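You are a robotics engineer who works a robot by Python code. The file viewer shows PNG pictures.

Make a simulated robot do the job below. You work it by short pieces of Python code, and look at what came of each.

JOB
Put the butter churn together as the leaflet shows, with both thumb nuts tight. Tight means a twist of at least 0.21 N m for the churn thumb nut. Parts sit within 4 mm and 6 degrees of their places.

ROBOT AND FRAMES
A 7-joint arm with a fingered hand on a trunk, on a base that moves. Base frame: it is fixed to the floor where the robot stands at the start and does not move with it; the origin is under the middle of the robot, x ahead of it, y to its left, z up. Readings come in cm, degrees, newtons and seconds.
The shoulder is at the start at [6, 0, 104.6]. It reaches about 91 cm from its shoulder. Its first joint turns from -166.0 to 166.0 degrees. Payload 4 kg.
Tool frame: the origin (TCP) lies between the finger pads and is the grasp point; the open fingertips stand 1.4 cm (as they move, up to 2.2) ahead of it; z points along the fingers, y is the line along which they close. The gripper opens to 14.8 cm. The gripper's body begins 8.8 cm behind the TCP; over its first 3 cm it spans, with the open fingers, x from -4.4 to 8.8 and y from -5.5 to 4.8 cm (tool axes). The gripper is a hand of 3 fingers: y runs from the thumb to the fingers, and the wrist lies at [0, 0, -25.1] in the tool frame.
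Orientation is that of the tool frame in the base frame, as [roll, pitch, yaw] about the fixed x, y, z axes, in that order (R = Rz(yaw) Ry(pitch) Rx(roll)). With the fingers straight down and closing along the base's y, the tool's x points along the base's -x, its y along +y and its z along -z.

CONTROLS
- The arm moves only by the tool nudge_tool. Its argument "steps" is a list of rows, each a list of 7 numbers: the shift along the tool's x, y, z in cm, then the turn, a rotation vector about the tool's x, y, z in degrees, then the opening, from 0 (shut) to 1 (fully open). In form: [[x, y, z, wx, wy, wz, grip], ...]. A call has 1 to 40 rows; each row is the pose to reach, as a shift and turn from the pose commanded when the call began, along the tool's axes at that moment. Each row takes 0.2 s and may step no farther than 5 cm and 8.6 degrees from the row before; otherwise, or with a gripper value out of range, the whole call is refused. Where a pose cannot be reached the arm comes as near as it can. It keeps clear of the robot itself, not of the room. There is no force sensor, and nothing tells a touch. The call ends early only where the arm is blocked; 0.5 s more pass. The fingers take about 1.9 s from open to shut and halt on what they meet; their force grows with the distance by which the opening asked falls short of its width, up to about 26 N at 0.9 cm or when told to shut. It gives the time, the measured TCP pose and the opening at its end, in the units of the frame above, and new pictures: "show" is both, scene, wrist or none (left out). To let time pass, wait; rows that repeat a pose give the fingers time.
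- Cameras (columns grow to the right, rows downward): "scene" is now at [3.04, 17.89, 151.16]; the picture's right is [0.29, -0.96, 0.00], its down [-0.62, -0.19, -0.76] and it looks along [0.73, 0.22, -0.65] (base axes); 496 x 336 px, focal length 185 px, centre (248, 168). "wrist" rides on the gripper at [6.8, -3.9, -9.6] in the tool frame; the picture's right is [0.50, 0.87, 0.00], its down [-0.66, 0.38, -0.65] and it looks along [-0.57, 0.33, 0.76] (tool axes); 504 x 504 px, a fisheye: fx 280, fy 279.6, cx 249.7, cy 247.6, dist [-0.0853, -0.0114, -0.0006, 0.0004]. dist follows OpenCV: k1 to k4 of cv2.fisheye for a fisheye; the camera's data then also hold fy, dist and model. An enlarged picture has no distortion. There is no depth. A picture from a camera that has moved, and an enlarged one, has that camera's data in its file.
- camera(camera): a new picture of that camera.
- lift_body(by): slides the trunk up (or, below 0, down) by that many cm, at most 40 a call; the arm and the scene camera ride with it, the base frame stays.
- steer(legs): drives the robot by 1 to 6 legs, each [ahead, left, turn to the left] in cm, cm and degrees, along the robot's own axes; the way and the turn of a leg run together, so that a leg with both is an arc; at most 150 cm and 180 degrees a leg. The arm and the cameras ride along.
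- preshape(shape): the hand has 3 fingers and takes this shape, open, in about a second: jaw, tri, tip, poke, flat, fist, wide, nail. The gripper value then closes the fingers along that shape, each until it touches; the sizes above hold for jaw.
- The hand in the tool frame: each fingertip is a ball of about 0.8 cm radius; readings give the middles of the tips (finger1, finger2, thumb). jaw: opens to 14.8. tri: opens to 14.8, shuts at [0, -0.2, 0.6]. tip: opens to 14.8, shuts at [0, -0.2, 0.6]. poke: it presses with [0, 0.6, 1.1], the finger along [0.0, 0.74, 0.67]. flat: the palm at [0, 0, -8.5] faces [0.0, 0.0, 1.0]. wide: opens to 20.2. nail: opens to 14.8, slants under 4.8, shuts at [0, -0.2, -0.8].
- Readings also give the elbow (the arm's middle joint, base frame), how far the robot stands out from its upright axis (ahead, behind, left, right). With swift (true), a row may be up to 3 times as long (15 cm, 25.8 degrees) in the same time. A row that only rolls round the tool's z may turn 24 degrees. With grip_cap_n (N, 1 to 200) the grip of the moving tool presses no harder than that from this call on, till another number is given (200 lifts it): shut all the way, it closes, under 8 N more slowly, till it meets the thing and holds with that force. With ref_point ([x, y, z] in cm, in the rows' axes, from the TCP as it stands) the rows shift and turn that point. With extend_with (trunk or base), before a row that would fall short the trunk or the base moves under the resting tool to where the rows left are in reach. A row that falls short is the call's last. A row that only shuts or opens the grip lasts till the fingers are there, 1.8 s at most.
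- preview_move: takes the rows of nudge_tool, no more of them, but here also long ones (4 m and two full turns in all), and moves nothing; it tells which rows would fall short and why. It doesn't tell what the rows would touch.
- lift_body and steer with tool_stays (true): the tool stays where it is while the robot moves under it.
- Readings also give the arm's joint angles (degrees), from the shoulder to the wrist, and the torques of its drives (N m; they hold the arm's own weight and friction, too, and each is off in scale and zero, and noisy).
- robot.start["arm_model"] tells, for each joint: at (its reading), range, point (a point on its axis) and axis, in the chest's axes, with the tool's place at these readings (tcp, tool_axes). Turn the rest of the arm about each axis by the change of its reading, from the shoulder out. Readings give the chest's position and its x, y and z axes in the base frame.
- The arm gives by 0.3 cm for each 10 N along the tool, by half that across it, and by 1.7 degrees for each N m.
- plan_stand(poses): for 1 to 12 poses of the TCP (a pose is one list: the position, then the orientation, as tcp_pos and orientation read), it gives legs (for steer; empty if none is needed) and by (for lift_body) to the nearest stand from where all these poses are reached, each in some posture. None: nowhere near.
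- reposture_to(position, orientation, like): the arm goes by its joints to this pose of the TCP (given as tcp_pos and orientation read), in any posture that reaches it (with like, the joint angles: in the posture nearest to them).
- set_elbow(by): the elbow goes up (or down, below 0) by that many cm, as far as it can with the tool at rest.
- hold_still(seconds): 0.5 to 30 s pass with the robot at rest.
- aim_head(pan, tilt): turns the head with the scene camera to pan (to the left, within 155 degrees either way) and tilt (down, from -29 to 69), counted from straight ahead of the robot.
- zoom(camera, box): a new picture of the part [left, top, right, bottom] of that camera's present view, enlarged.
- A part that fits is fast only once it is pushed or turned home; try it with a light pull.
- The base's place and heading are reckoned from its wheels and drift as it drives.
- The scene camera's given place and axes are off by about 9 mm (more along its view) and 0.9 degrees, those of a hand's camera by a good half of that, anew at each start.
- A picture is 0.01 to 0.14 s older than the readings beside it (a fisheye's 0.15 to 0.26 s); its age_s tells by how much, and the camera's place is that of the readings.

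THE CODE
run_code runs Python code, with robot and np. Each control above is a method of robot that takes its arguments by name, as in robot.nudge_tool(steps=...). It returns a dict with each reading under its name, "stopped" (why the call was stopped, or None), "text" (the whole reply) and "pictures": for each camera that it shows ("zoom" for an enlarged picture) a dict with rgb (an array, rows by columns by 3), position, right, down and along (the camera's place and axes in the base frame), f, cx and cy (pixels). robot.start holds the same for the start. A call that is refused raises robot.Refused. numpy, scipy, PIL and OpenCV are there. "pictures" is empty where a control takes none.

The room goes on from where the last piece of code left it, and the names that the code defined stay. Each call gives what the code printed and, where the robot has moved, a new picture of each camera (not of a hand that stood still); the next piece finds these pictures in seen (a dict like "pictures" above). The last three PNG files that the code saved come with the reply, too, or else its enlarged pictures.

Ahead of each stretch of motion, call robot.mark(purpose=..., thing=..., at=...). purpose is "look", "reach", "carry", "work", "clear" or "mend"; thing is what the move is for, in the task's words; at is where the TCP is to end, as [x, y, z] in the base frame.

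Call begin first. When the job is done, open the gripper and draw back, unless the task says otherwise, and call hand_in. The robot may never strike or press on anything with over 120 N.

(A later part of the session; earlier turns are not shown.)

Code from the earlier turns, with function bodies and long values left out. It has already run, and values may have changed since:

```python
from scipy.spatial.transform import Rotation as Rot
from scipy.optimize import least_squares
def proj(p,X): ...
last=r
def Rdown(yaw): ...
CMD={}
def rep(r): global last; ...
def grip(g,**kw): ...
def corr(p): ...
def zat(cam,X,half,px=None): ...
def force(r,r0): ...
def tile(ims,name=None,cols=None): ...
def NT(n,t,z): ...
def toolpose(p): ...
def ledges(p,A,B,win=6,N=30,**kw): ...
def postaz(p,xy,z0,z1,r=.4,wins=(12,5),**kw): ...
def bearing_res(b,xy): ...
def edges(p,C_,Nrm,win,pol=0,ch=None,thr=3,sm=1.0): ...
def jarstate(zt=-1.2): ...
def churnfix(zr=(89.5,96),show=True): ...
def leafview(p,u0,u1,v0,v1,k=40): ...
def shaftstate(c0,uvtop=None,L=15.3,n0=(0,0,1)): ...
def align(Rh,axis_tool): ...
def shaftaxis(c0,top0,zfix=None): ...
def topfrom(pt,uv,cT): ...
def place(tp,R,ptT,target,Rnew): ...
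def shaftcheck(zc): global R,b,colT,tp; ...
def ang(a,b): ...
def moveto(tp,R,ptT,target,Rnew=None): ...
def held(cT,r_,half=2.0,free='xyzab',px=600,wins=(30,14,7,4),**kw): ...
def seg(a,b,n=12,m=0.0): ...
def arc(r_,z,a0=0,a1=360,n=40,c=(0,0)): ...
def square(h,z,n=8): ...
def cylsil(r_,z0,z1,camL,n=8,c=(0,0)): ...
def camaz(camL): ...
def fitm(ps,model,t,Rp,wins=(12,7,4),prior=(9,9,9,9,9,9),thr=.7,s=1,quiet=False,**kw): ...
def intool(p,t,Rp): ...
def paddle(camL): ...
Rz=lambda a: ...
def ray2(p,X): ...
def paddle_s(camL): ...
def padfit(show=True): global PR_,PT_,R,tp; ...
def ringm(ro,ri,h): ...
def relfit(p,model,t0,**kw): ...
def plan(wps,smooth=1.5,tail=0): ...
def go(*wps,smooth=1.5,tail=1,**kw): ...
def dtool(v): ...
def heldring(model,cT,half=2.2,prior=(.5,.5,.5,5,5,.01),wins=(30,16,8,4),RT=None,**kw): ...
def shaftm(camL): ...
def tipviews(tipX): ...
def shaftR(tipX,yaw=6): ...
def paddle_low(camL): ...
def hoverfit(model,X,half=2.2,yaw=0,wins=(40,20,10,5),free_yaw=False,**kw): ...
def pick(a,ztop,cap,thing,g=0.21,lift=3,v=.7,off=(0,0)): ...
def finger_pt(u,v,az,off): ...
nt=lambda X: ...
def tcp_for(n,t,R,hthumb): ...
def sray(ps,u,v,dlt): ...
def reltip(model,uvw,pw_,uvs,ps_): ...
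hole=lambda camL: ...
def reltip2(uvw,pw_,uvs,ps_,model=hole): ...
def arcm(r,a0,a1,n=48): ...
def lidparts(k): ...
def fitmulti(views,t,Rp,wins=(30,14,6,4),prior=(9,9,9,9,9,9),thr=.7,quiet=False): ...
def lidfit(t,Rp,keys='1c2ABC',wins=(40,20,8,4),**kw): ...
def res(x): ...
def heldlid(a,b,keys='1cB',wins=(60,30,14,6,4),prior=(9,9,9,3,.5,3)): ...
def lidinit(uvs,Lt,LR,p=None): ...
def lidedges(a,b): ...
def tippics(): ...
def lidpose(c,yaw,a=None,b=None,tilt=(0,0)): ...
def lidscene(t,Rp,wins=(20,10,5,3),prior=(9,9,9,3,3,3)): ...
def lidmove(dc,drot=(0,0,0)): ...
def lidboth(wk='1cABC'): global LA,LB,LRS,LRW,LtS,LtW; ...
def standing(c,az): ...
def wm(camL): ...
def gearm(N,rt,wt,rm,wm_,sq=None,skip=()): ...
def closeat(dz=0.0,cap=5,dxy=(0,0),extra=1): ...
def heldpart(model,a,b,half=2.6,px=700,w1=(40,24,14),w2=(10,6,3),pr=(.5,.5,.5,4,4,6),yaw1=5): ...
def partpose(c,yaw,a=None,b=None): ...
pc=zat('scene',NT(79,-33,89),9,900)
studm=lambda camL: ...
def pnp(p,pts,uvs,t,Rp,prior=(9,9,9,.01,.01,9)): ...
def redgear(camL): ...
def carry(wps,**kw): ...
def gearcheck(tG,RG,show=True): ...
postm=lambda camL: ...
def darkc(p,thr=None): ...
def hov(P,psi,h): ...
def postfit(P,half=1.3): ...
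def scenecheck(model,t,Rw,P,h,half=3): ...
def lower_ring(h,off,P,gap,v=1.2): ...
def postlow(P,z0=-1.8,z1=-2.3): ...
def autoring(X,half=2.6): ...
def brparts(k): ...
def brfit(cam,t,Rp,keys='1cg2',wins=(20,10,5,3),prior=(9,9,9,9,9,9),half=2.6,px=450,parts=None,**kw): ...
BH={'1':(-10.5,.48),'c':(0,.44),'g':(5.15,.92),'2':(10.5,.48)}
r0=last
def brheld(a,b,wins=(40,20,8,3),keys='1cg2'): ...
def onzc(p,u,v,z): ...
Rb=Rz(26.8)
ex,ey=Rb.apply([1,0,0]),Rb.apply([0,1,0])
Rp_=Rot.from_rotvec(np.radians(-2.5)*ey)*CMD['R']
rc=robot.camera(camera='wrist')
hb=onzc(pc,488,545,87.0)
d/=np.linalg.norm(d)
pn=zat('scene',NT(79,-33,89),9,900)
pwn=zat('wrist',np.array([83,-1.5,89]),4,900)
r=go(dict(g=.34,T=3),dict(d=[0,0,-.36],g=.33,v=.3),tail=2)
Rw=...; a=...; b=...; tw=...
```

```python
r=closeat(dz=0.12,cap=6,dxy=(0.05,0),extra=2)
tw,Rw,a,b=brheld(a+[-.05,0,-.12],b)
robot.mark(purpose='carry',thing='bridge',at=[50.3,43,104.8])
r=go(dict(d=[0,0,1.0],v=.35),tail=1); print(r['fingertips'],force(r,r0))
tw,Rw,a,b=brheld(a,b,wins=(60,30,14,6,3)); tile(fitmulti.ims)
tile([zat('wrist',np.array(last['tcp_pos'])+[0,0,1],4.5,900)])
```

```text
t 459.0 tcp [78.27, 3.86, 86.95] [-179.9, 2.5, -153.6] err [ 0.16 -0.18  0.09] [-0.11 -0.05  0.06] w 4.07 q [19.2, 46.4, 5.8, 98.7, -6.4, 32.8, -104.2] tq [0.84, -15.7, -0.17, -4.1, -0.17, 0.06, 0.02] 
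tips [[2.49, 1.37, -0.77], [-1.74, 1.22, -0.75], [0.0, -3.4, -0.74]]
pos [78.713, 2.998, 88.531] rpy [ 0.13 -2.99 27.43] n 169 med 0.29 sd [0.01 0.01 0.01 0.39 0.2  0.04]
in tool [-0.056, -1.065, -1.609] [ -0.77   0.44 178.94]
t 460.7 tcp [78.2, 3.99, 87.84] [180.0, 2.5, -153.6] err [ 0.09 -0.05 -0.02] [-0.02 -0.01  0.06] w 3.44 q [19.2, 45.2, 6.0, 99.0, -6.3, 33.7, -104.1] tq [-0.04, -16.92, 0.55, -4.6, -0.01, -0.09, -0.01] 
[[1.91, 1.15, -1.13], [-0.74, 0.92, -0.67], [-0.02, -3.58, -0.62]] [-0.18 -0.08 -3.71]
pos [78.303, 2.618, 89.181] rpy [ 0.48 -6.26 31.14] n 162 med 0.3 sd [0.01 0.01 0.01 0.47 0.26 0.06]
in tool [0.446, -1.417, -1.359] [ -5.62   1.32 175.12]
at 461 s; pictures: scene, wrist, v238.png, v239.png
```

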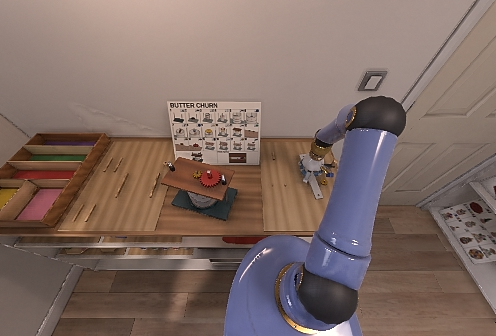

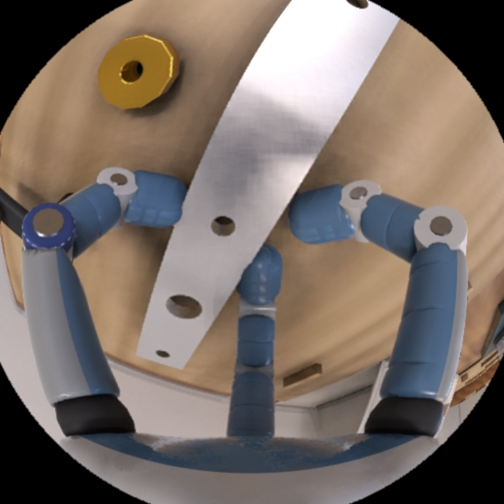

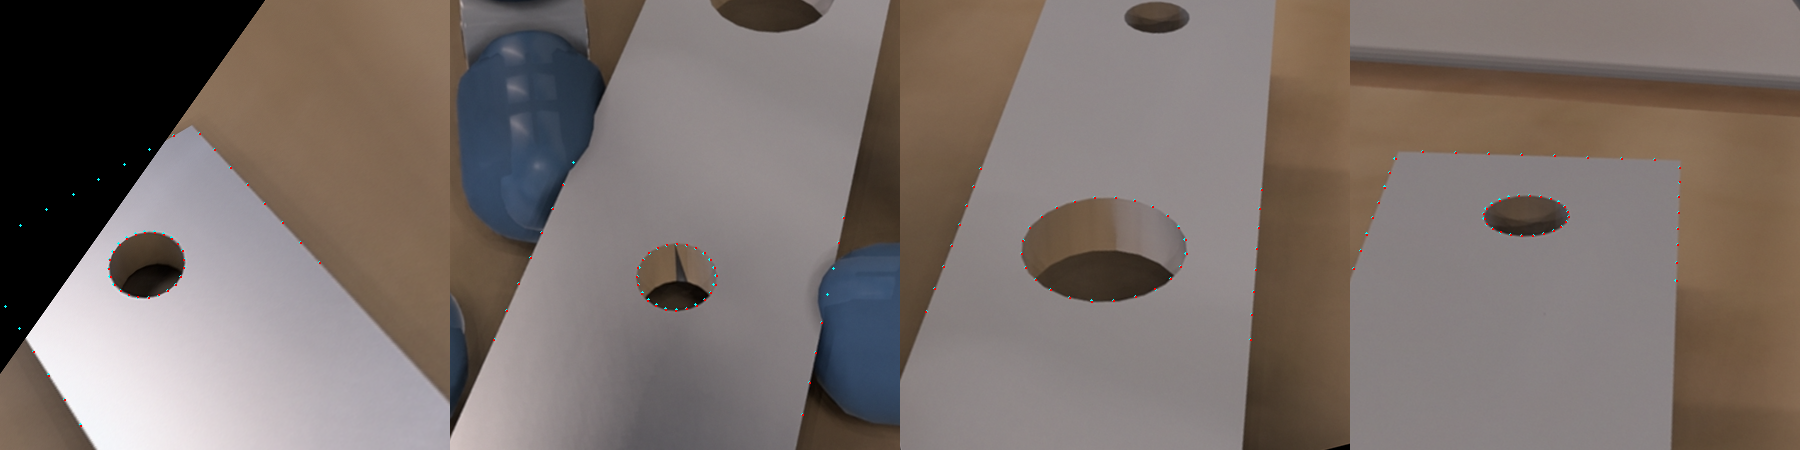

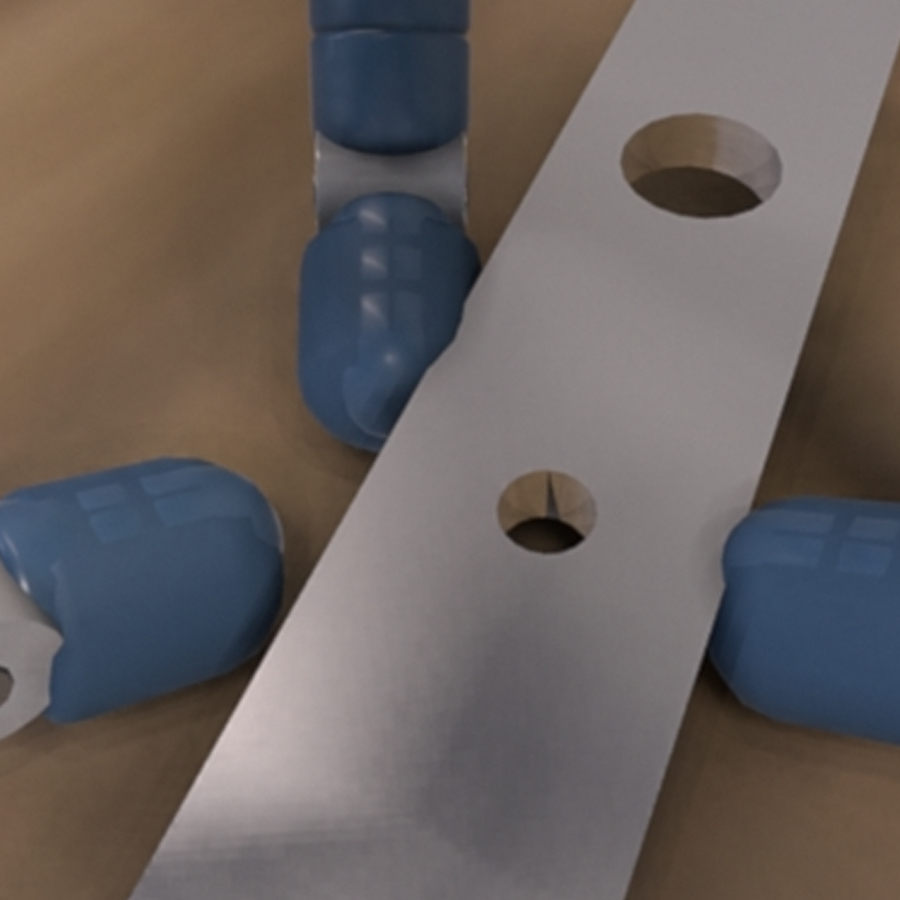

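```python
r=grip(0.0,grip_cap_n=8); 
r=robot.hold_still(seconds=1); rep(r); print(r['fingertips'])
tw,Rw,a,b=brheld(a,b,wins=(60,30,14,6,3)); 
tile([zat('wrist',np.array(last['tcp_pos'])+[0,0,1],4.5,900),zat('scene',np.array(last['tcp_pos'])+[0,0,1],14,900)])
```

```text
t 461.2 tcp [78.19, 3.99, 87.83] [180.0, 2.5, -153.6] err [ 0.08 -0.05 -0.03] [-0.02 -0.01  0.06] w 3.39 q [19.2, 45.2, 6.0, 99.0, -6.3, 33.7, -104.1] tq [0.04, -16.9, 0.55, -4.6, -0.02, -0.06, -0.01] 
tips [[1.79, 1.07, -1.21], [-0.51, 0.99, -0.84], [0.03, -3.47, -0.55]]
t 462.2 tcp [78.19, 3.99, 87.83] [180.0, 2.5, -153.6] err [ 0.08 -0.05 -0.03] [-0.02 -0.01  0.06] w 3.33 q [19.2, 45.2, 6.0, 99.0, -6.3, 33.7, -104.1] tq [0.07, -16.92, 0.66, -4.55, -0.01, -0.07, -0.01] 
[[1.77, 1.01, -1.11], [-0.44, 1.09, -0.83], [0.03, -3.47, -0.55]]
pos [78.108, 2.597, 89.241] rpy [ 2.39 -6.27 34.65] n 150 med 0.39 sd [0.01 0.01 0.01 0.52 0.33 0.08]
in tool [0.626, -1.35, -1.438] [ -5.3    4.56 171.53]
at 462 s; pictures: scene, wrist, v240.png
```

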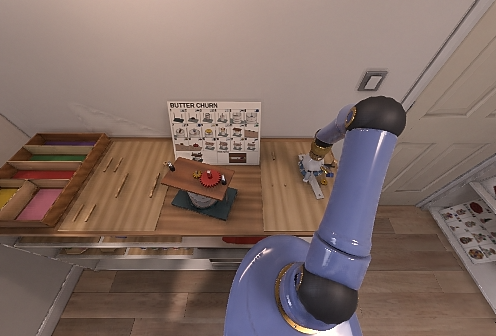

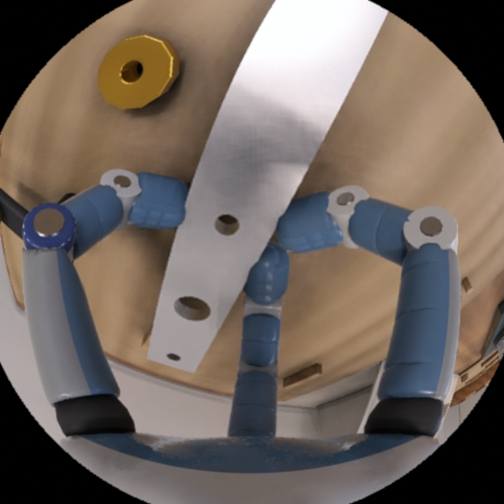

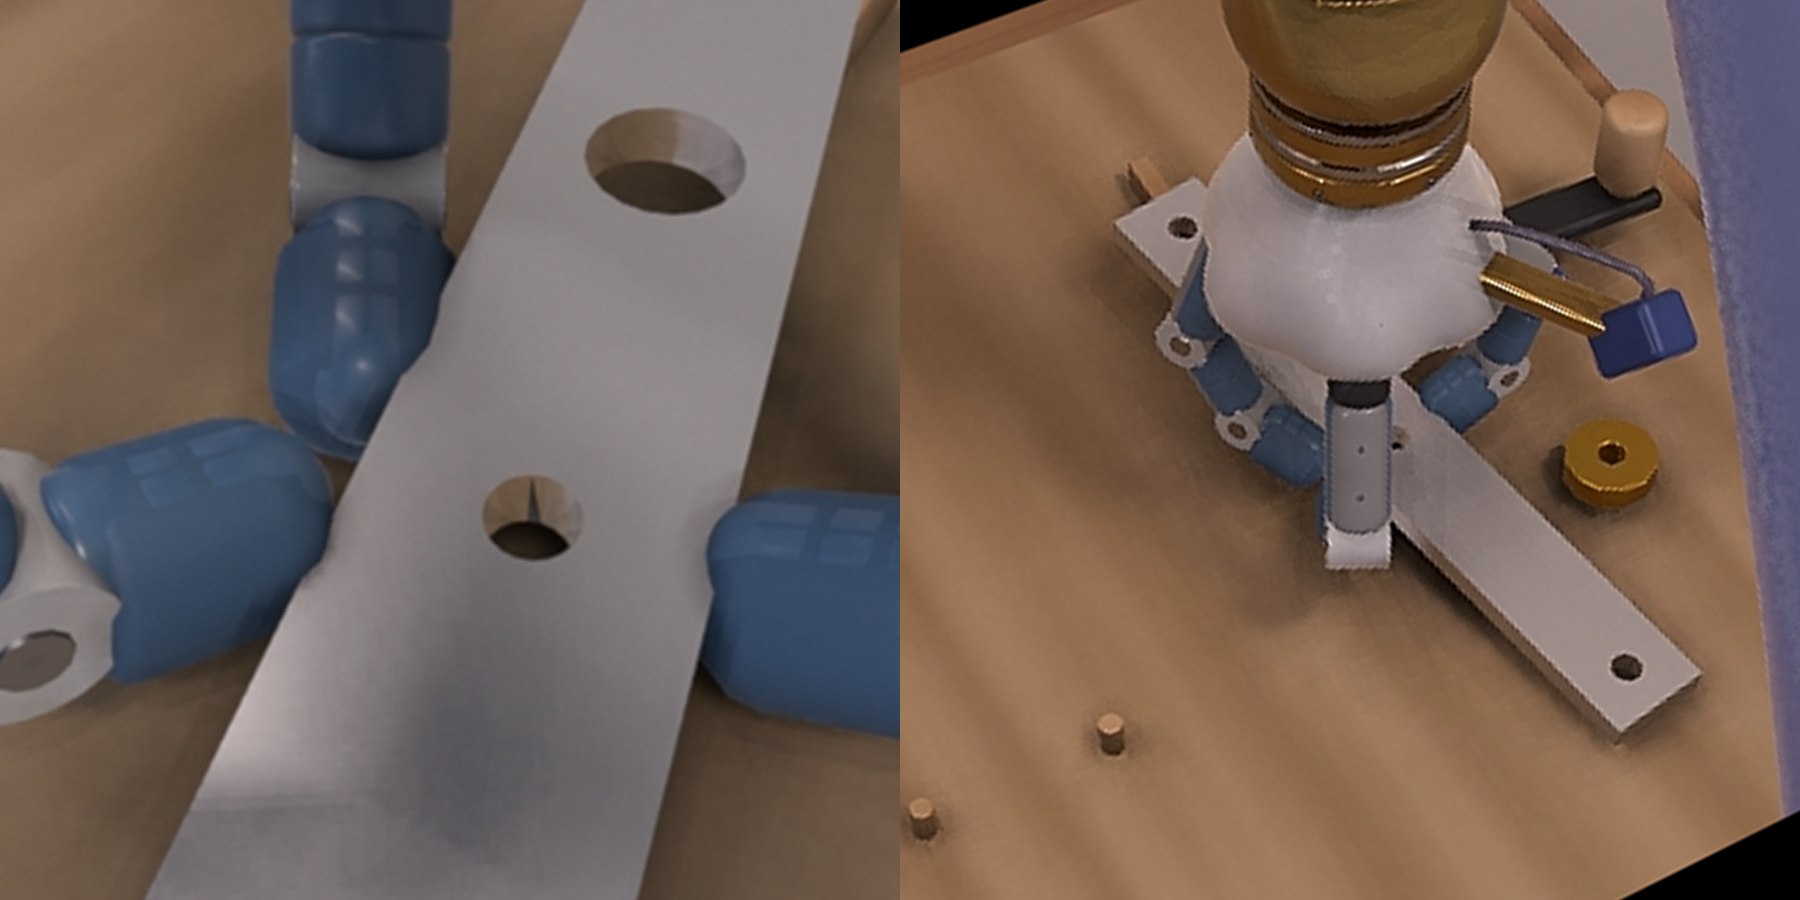

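```python
tp,R=toolpose(brfit.vs[0][0])
Rn=Rz(30)*b.inv()
p,Rc=place(tp,R,a,tw+[0,0,1.3],Rn)
r=go(dict(p=p,R=Rc,v=.45,w=2),tail=1); print(r['fingertips'],force(r,r0))
tw,Rw,a,b=brheld(a,b,wins=(60,30,14,6,3)); 
r=robot.hold_still(seconds=2); rep(r); print(r['fingertips'])
tw,Rw,a,b=brheld(a,b,wins=(60,30,14,6,3)); tile(fitmulti.ims)
tile([zat('wrist',np.array(last['tcp_pos'])+[0,0,1],4.5,900),zat('scene',np.array(last['tcp_pos'])+[0,0,1],14,900)])
```

```text
t 463.7 tcp [78.1, 3.88, 88.97] [-176.7, -3.4, -158.2] err [-0.03 -0.02 -0.05] [-0.06  0.03  0.27] w 3.33 q [13.7, 46.4, 1.7, 93.4, -7.5, 43.1, -96.5] tq [-0.13, -17.07, -0.15, -5.01, -0.16, 0.14, 0.04] 
[[1.77, 1.01, -1.11], [-0.35, 1.08, -0.85], [0.03, -3.47, -0.55]] [-0.02  0.65 -4.91]
pos [77.619, 2.034, 90.768] rpy [-10.14  -9.22  29.86] n 83 med 0.51 sd [0.02 0.01 0.02 0.57 0.33 0.08]
in tool [1.293, -1.499, -1.662] [-20.45  -9.72 172.01]
t 465.7 tcp [78.11, 3.86, 89.0] [-176.7, -3.4, -158.2] err [-0.02 -0.04 -0.02] [-0.06  0.03  0.27] w 3.33 q [13.7, 46.4, 1.6, 93.4, -7.5, 43.1, -96.6] tq [0.03, -17.36, 0.08, -4.91, -0.09, 0.11, 0.0] 
[[1.77, 1.01, -1.11], [-0.35, 1.08, -0.85], [0.03, -3.47, -0.55]]
pos [77.669, 2.113, 90.706] rpy [-11.41 -10.28  29.33] n 90 med 0.54 sd [0.02 0.01 0.02 0.68 0.42 0.14]
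in tool [1.224, -1.411, -1.589] [-22.13 -11.58 172.52]
at 466 s; pictures: scene, wrist, v241.png, v242.png
```

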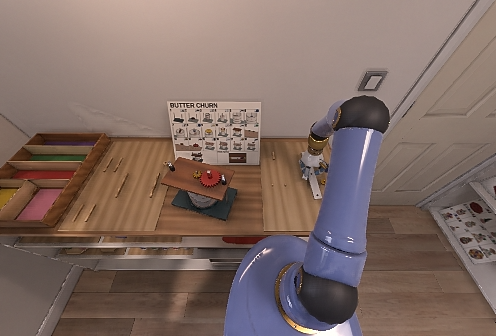

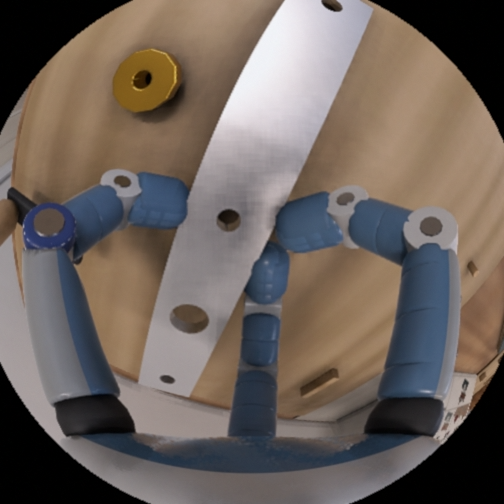

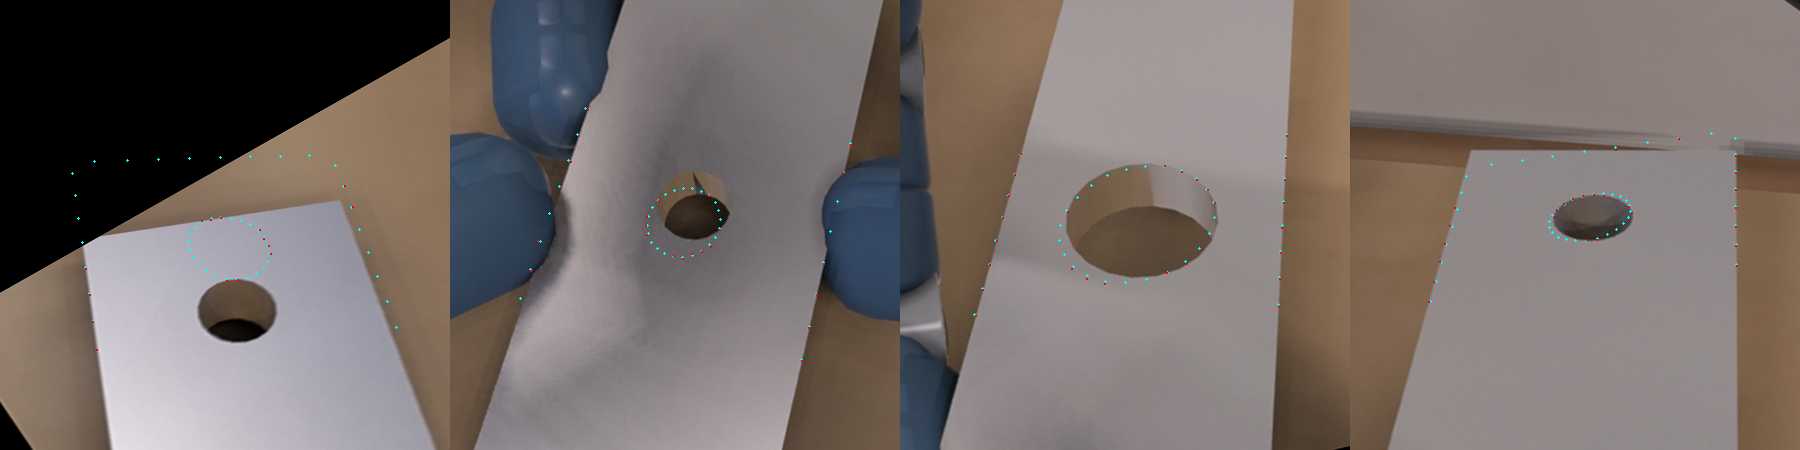

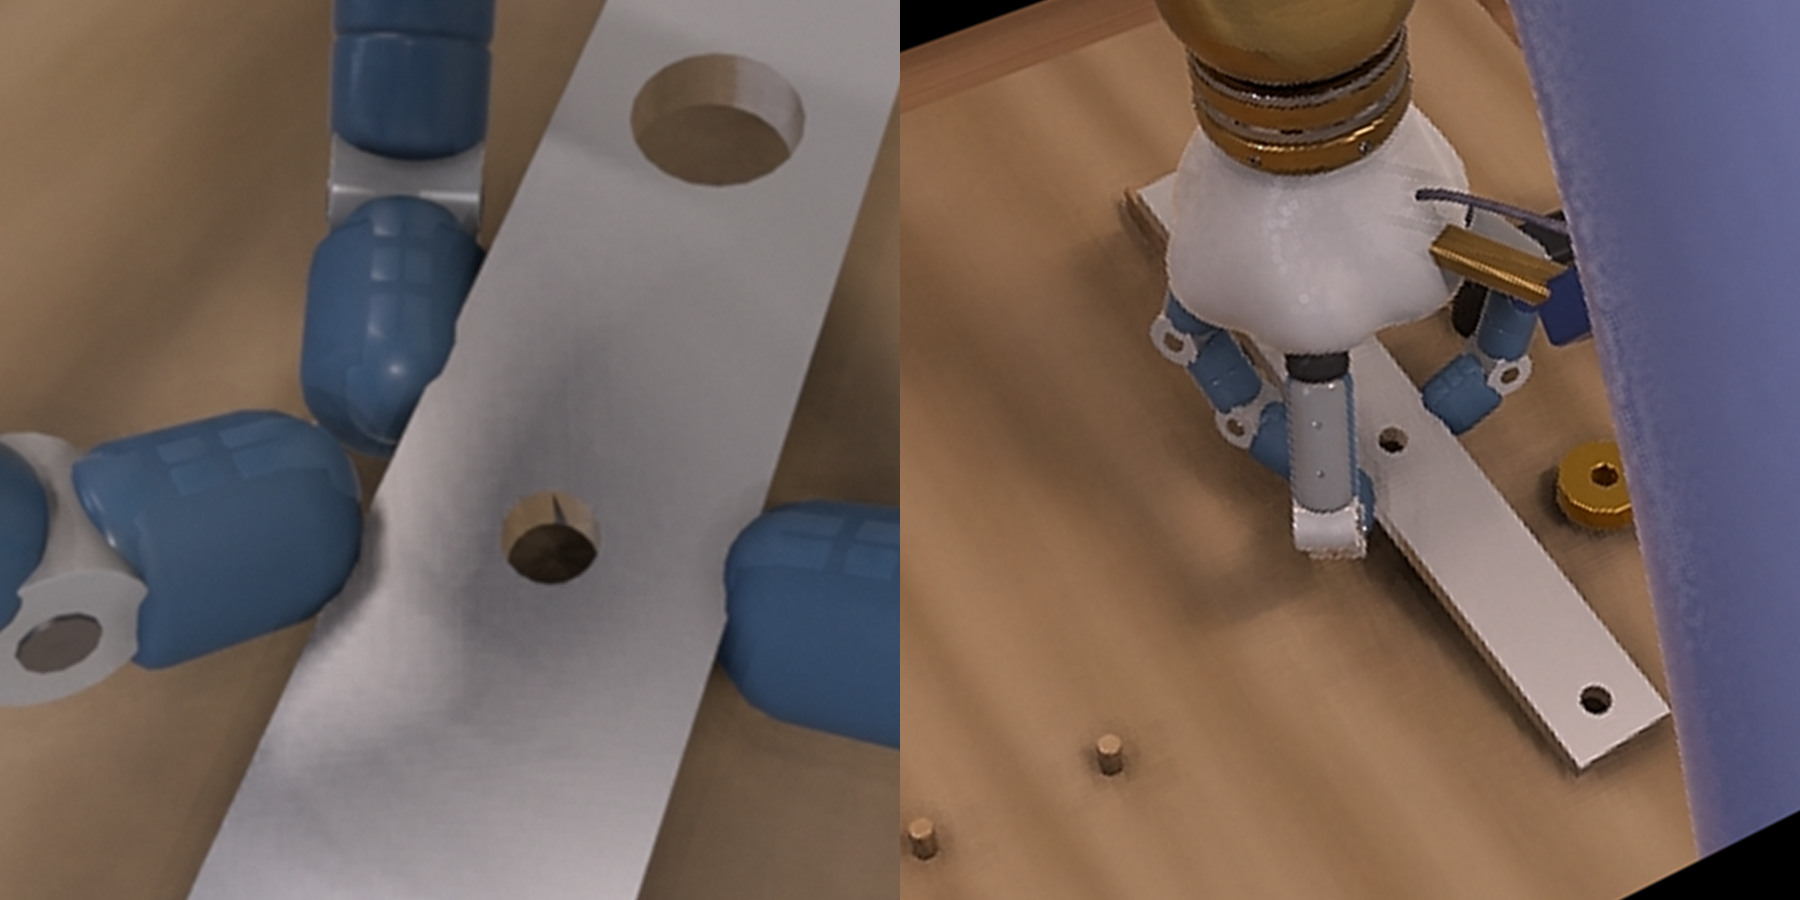

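```python
def holes_init(t,Rp,uvs):
    """uvs: pixel centres of the holes in brfit.vs views"""
    qs=[corr(v[0]) for v in brfit.vs]; t=np.array(t,float)
    def f(x):
        R_=Rot.from_rotvec(np.radians(x[3:]))*Rp
        return np.r_[np.concatenate([(proj(q,t+x[:3]+R_.apply([BH[k][0],0,0]))[0]-np.array(uv)) for q,k,uv in zip(qs,'1cg2',uvs)])/2,x/np.array([3,3,3,20,20,20])]
    s=least_squares(f,np.zeros(6)); return t+s.x[:3],Rot.from_rotvec(np.radians(s.x[3:]))*Rp
t0,R0=holes_init(tw,Rz(30)*Rot.from_euler('y',-9,degrees=True),[(237,311),(693-450,205),(1141-900,220),(1592-1350,217)]); print(t0,R0.as_euler('xyz',degrees=True))
tw,Rw,a,b=brfit('wrist',t0,R0,wins=(14,8,4,3),prior=(2,2,2,5,5,3)); tile(fitmulti.ims)
print('br1 end bottom',tw+Rw.apply([-12,0,-.78]),'stick in bar',Rw.inv().apply(np.array([87.85,7.83,88.1])-tw))
```

```text
[78.1   2.35 90.29] [  0.11 -11.45  29.37]
pos [78.103, 2.351, 90.312] rpy [ -2.08 -11.35  29.39] n 172 med 0.27 sd [0.01 0.01 0.01 0.5  0.29 0.12]
in tool [0.709, -1.331, -1.23] [-22.83   2.58 171.61]
br1 end bottom [68.   -3.37 87.19] stick in bar [10.53  0.15 -4.37]
at 466 s; pictures: v243.png
```

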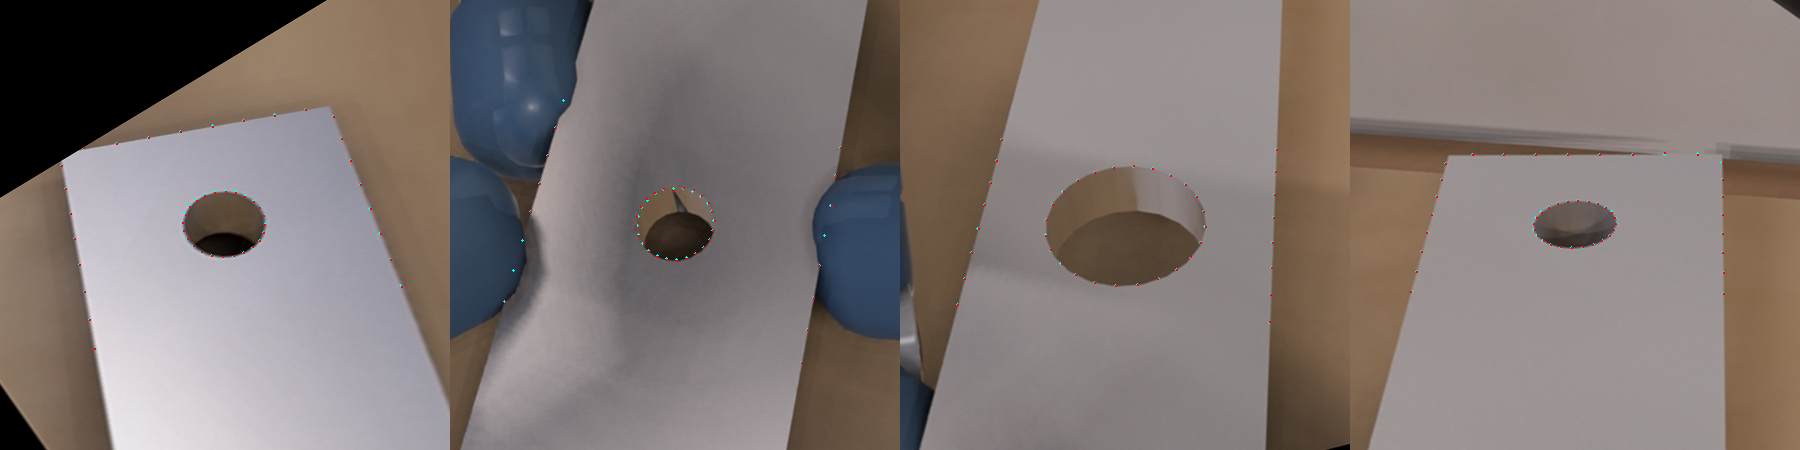

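```python
robot.mark(purpose='mend',thing='bridge',at=[78.9,4.4,87.3])
Rb=Rz(29.4); ex,ey=Rb.apply([1,0,0]),Rb.apply([0,1,0])
tp,R=toolpose(brfit.vs[0][0])
Rn=Rot.from_rotvec(np.radians(-3.1)*ey)*Rdown(201.2)
p,Rc=place(tp,R,a,np.r_[tw[:2]+1.1*ex[:2],88.66],Rn)
r=go(dict(p=p,R=Rc,v=.45,w=2),tail=1); print(r['fingertips'],force(r,r0))
t0,R0=np.r_[tw[:2]+1.1*ex[:2],88.62],Rb*Rot.from_euler('y',-3.1,degrees=True)
tw,Rw,a,b=brfit('wrist',t0,R0,wins=(60,30,14,6,3),prior=(2,2,2,5,5,3)); tile(fitmulti.ims)
print('br1 end bottom',tw+Rw.apply([-12,0,-.78]),'stick in bar',Rw.inv().apply(np.array([87.85,7.83,88.1])-tw))
```

```text
t 467.2 tcp [79.16, 4.62, 87.55] [179.3, 3.3, -159.2] err [-0.05  0.05  0.02] [ 0.24 -0.06 -0.09] w 3.31 q [17.5, 46.4, 4.0, 96.8, -2.8, 33.9, -101.2] tq [0.49, -17.47, 0.59, -4.41, 0.02, -0.13, 0.02] 
[[1.77, 1.01, -1.11], [-0.35, 1.08, -0.85], [0.03, -3.47, -0.55]] [-0.1  -0.01 -4.13]
pos [79.016, 3.056, 88.914] rpy [ 3.6  -5.07 27.71] n 151 med 0.27 sd [0.01 0.01 0.01 0.52 0.29 0.06]
in tool [0.652, -1.34, -1.459] [ -2.42   5.26 173.04]
br1 end bottom [68.47 -2.43 87.08] stick in bar [ 9.93  0.01 -1.7 ]
at 467 s; pictures: scene, wrist, v244.png
```

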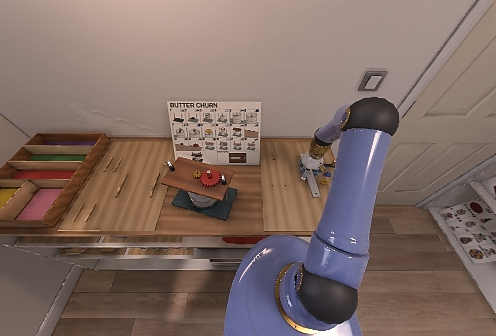

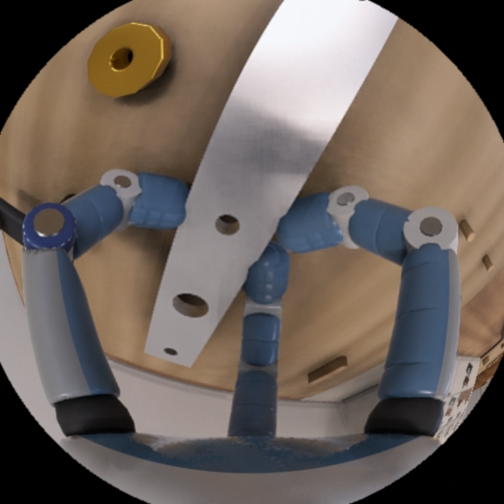

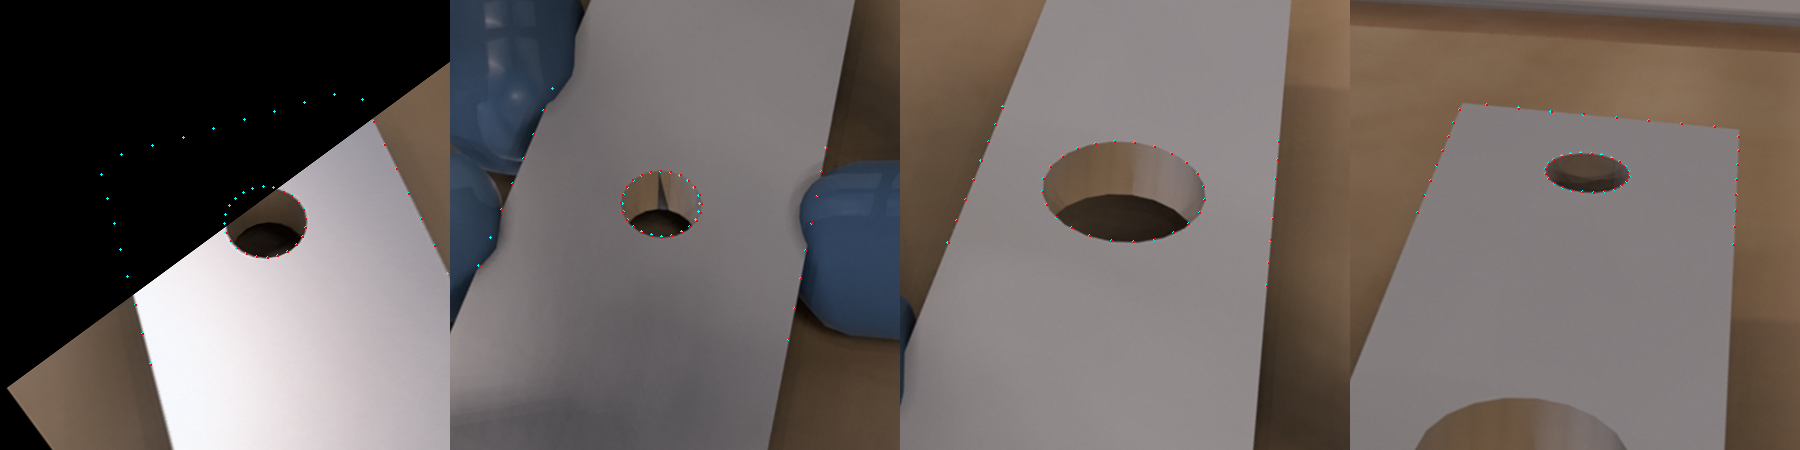

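```python
r=go(dict(d=[0,0,-.40],v=.25),dict(g=.35,T=4),tail=1); print(r['fingertips'],force(r,r0))
Rb=Rz(27.7); ex,ey=Rb.apply([1,0,0]),Rb.apply([0,1,0])
t0,R0=np.r_[tw[:2],88.55],Rb*Rot.from_euler('y',-3.1,degrees=True)
tw,Rw,a,b=brfit('wrist',t0,R0,wins=(60,30,14,6,3),prior=(2,2,2,5,5,3)); tile(fitmulti.ims)
tile([zat('wrist',np.array(last['tcp_pos'])+[0,0,1],4.5,900)])
```

```text
t 469.9 tcp [79.2, 4.5, 87.26] [179.3, 3.2, -159.2] err [-0.01 -0.07  0.13] [ 0.2   0.04 -0.09] w 5.22 q [17.5, 46.9, 4.0, 96.6, -2.9, 33.7, -101.2] tq [0.14, -15.55, 0.37, -4.56, -0.04, -0.21, 0.0] 
[[2.86, 1.69, -0.62], [-3.0, 1.79, -0.57], [0.08, -3.42, -0.53]] [-0.93  0.03 -0.99]
pos [79.026, 3.544, 88.673] rpy [ 0.14 -3.19 23.23] n 162 med 0.26 sd [0.01 0.01 0.01 0.39 0.19 0.05]
in tool [0.387, -0.825, -1.414] [ -0.16  -0.53 177.75]
at 470 s; pictures: scene, wrist, v245.png, v246.png
```

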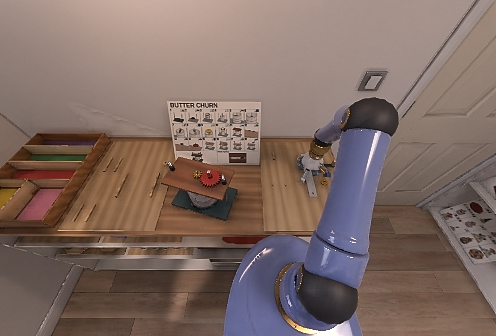

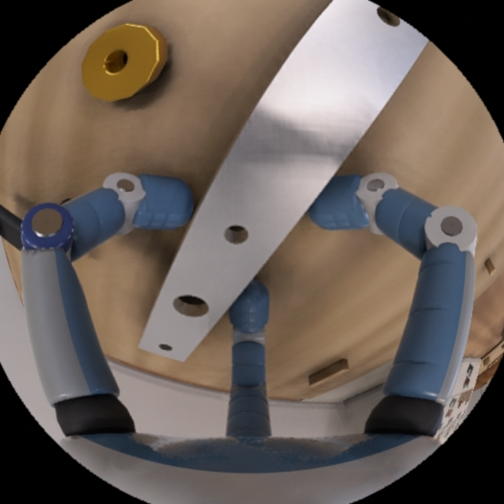

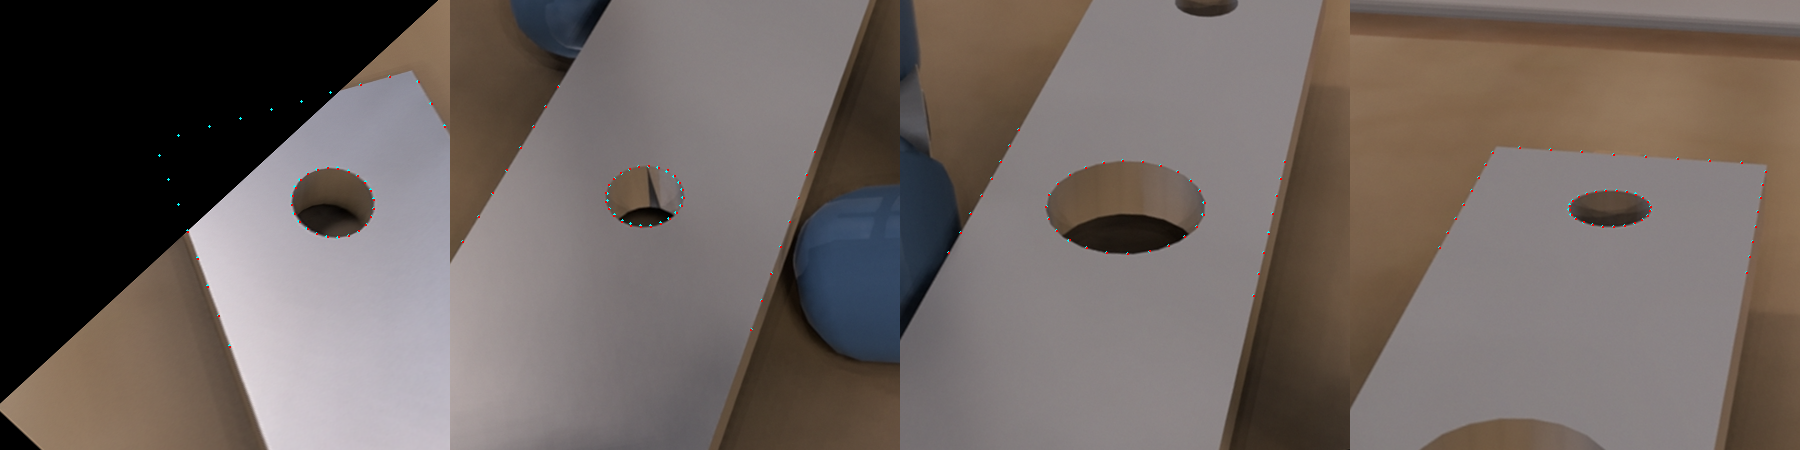

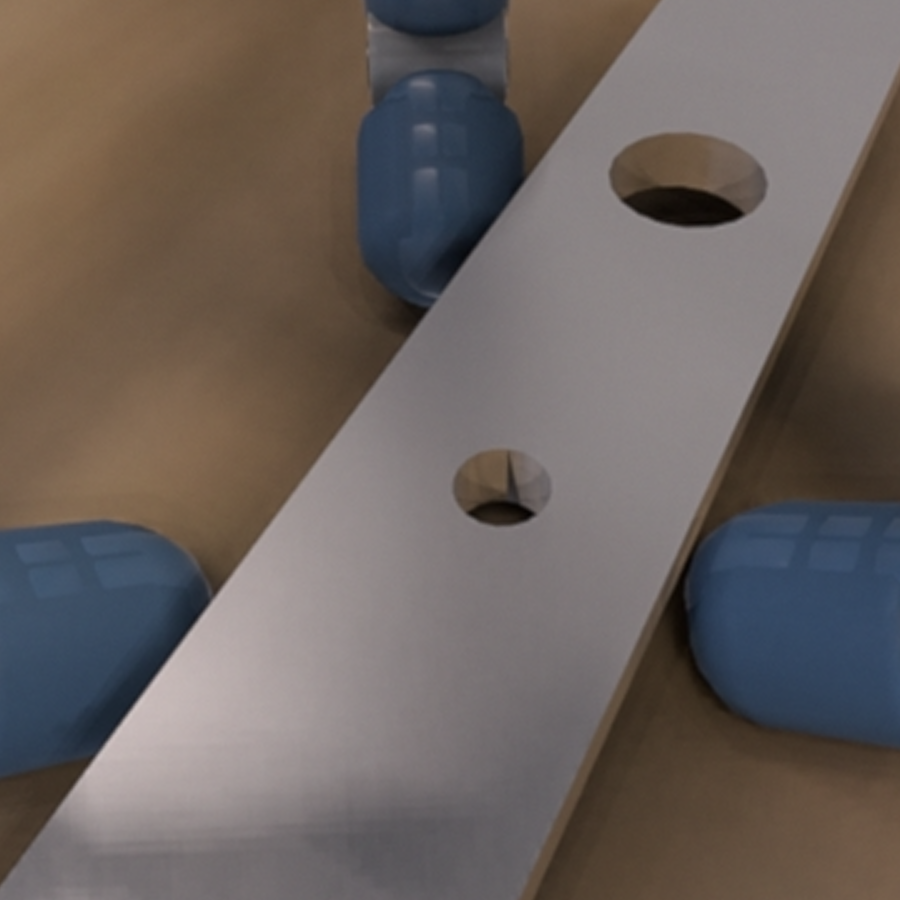

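```python
d=CMD['R'].apply([a[0]+.18,a[1]+.9,0])
r=go(dict(d=d*.8+[0,0,.04],R=Rz(2.2)*CMD['R'],T=2),dict(d=d*.2+[0,0,-.2],g=.325,T=2),tail=1); print(r['fingertips'],force(r,r0))
r=robot.nudge_tool(steps=[[0,0,0,0,0,0,.25]]*3,grip_cap_n=7); CMD['g']=.25; rep(r); print(r['fingertips'])
tw,Rw,a,b=brfit('wrist',tw,Rw,wins=(40,20,8,3),prior=(2,2,2,5,5,3))
tile([zat('wrist',np.array(last['tcp_pos'])+[0,0,1],4.5,900)])
```

```text
t 472.1 tcp [78.71, 4.45, 86.91] [179.4, 3.5, -156.9] err [ 0.06  0.01 -0.03] [ 0.22 -0.27  0.01] w 4.67 q [18.2, 46.6, 4.7, 98.2, -3.6, 32.2, -102.9] tq [0.06, -16.94, 0.47, -4.16, -0.01, -0.11, 0.0] 
[[2.72, 1.52, -0.76], [-2.6, 1.64, -0.79], [-0.05, -3.2, -0.86]] [-0.08  0.02 -3.14]
t 473.0 tcp [78.71, 4.44, 86.86] [179.4, 3.5, -156.9] err [ 0.06  0.   -0.08] [ 0.22 -0.27  0.01] w 4.56 q [18.1, 46.6, 4.7, 98.2, -3.6, 32.1, -102.9] tq [-0.11, -17.18, 0.61, -4.51, 0.02, -0.11, -0.01] 
[[2.27, 1.48, -0.9], [-2.41, 1.52, -0.95], [-0.05, -3.11, -0.84]]
pos [79.045, 3.566, 88.655] rpy [ 1.34 -3.24 23.21] n 169 med 0.27 sd [0.01 0.01 0.01 0.38 0.17 0.05]
in tool [-0.014, -0.86, -1.753] [  0.55   1.22 179.84]
at 473 s; pictures: scene, wrist, v247.png
```

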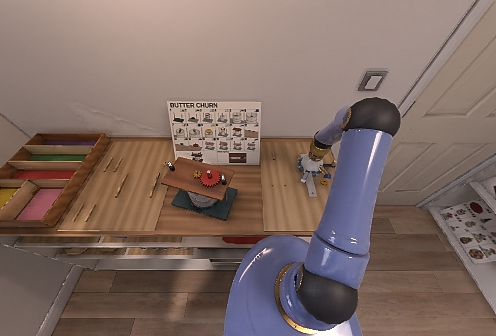

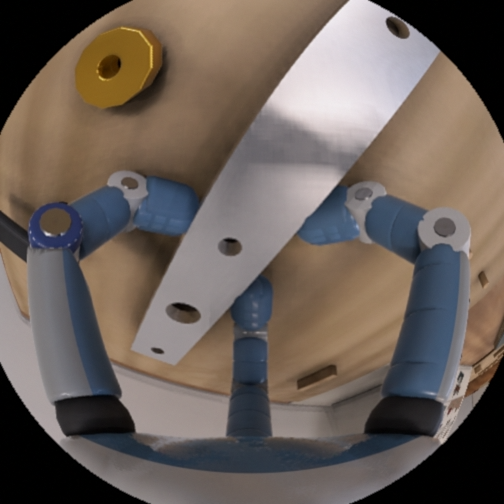

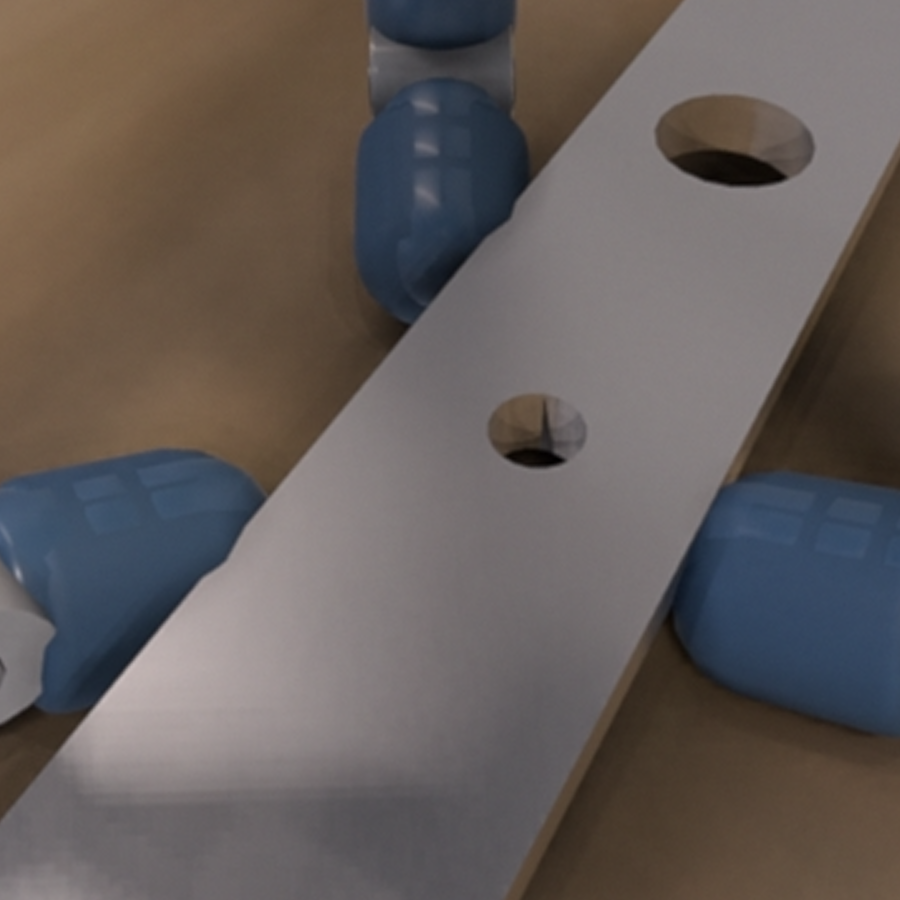

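```python
robot.mark(purpose='carry',thing='bridge',at=[50.3,43,104.3])
tp,R=toolpose(brfit.vs[0][0])
Rn=Rz(23.2)*Rot.from_euler('x',1.3,degrees=True)*b.inv()
p,Rc=place(tp,R,a,tw+[0,0,1.3],Rn)
r=go(dict(p=p,R=Rc,v=.45,w=2),tail=1); print(r['fingertips'],force(r,r0))
tw,Rw,a,b=brheld(a,b,wins=(60,30,14,6,3)); 
tile(fitmulti.ims)
tile([zat('wrist',np.array(last['tcp_pos'])+[0,0,1],4.5,900),zat('scene',np.array(last['tcp_pos'])+[0,0,1],14,900)])
```

```text
t 474.7 tcp [78.65, 4.37, 88.25] [179.3, 0.2, -157.0] err [ 0.09 -0.03  0.01] [ 0.33 -0.16 -0.08] w 4.52 q [17.6, 46.5, 4.3, 94.9, -3.9, 38.7, -102.4] tq [-0.02, -17.18, 0.4, -4.75, -0.01, 0.0, 0.01] 
[[2.32, 1.41, -0.89], [-2.4, 1.36, -0.89], [-0.05, -3.11, -0.84]] [-0.03  0.09 -4.41]
pos [79.141, 3.563, 89.792] rpy [ 1.44  1.04 23.56] n 168 med 0.26 sd [0.01 0.01 0.01 0.38 0.17 0.04]
in tool [-0.035, -0.892, -1.679] [  1.87   1.21 179.53]
at 475 s; pictures: scene, wrist, v248.png, v249.png
```

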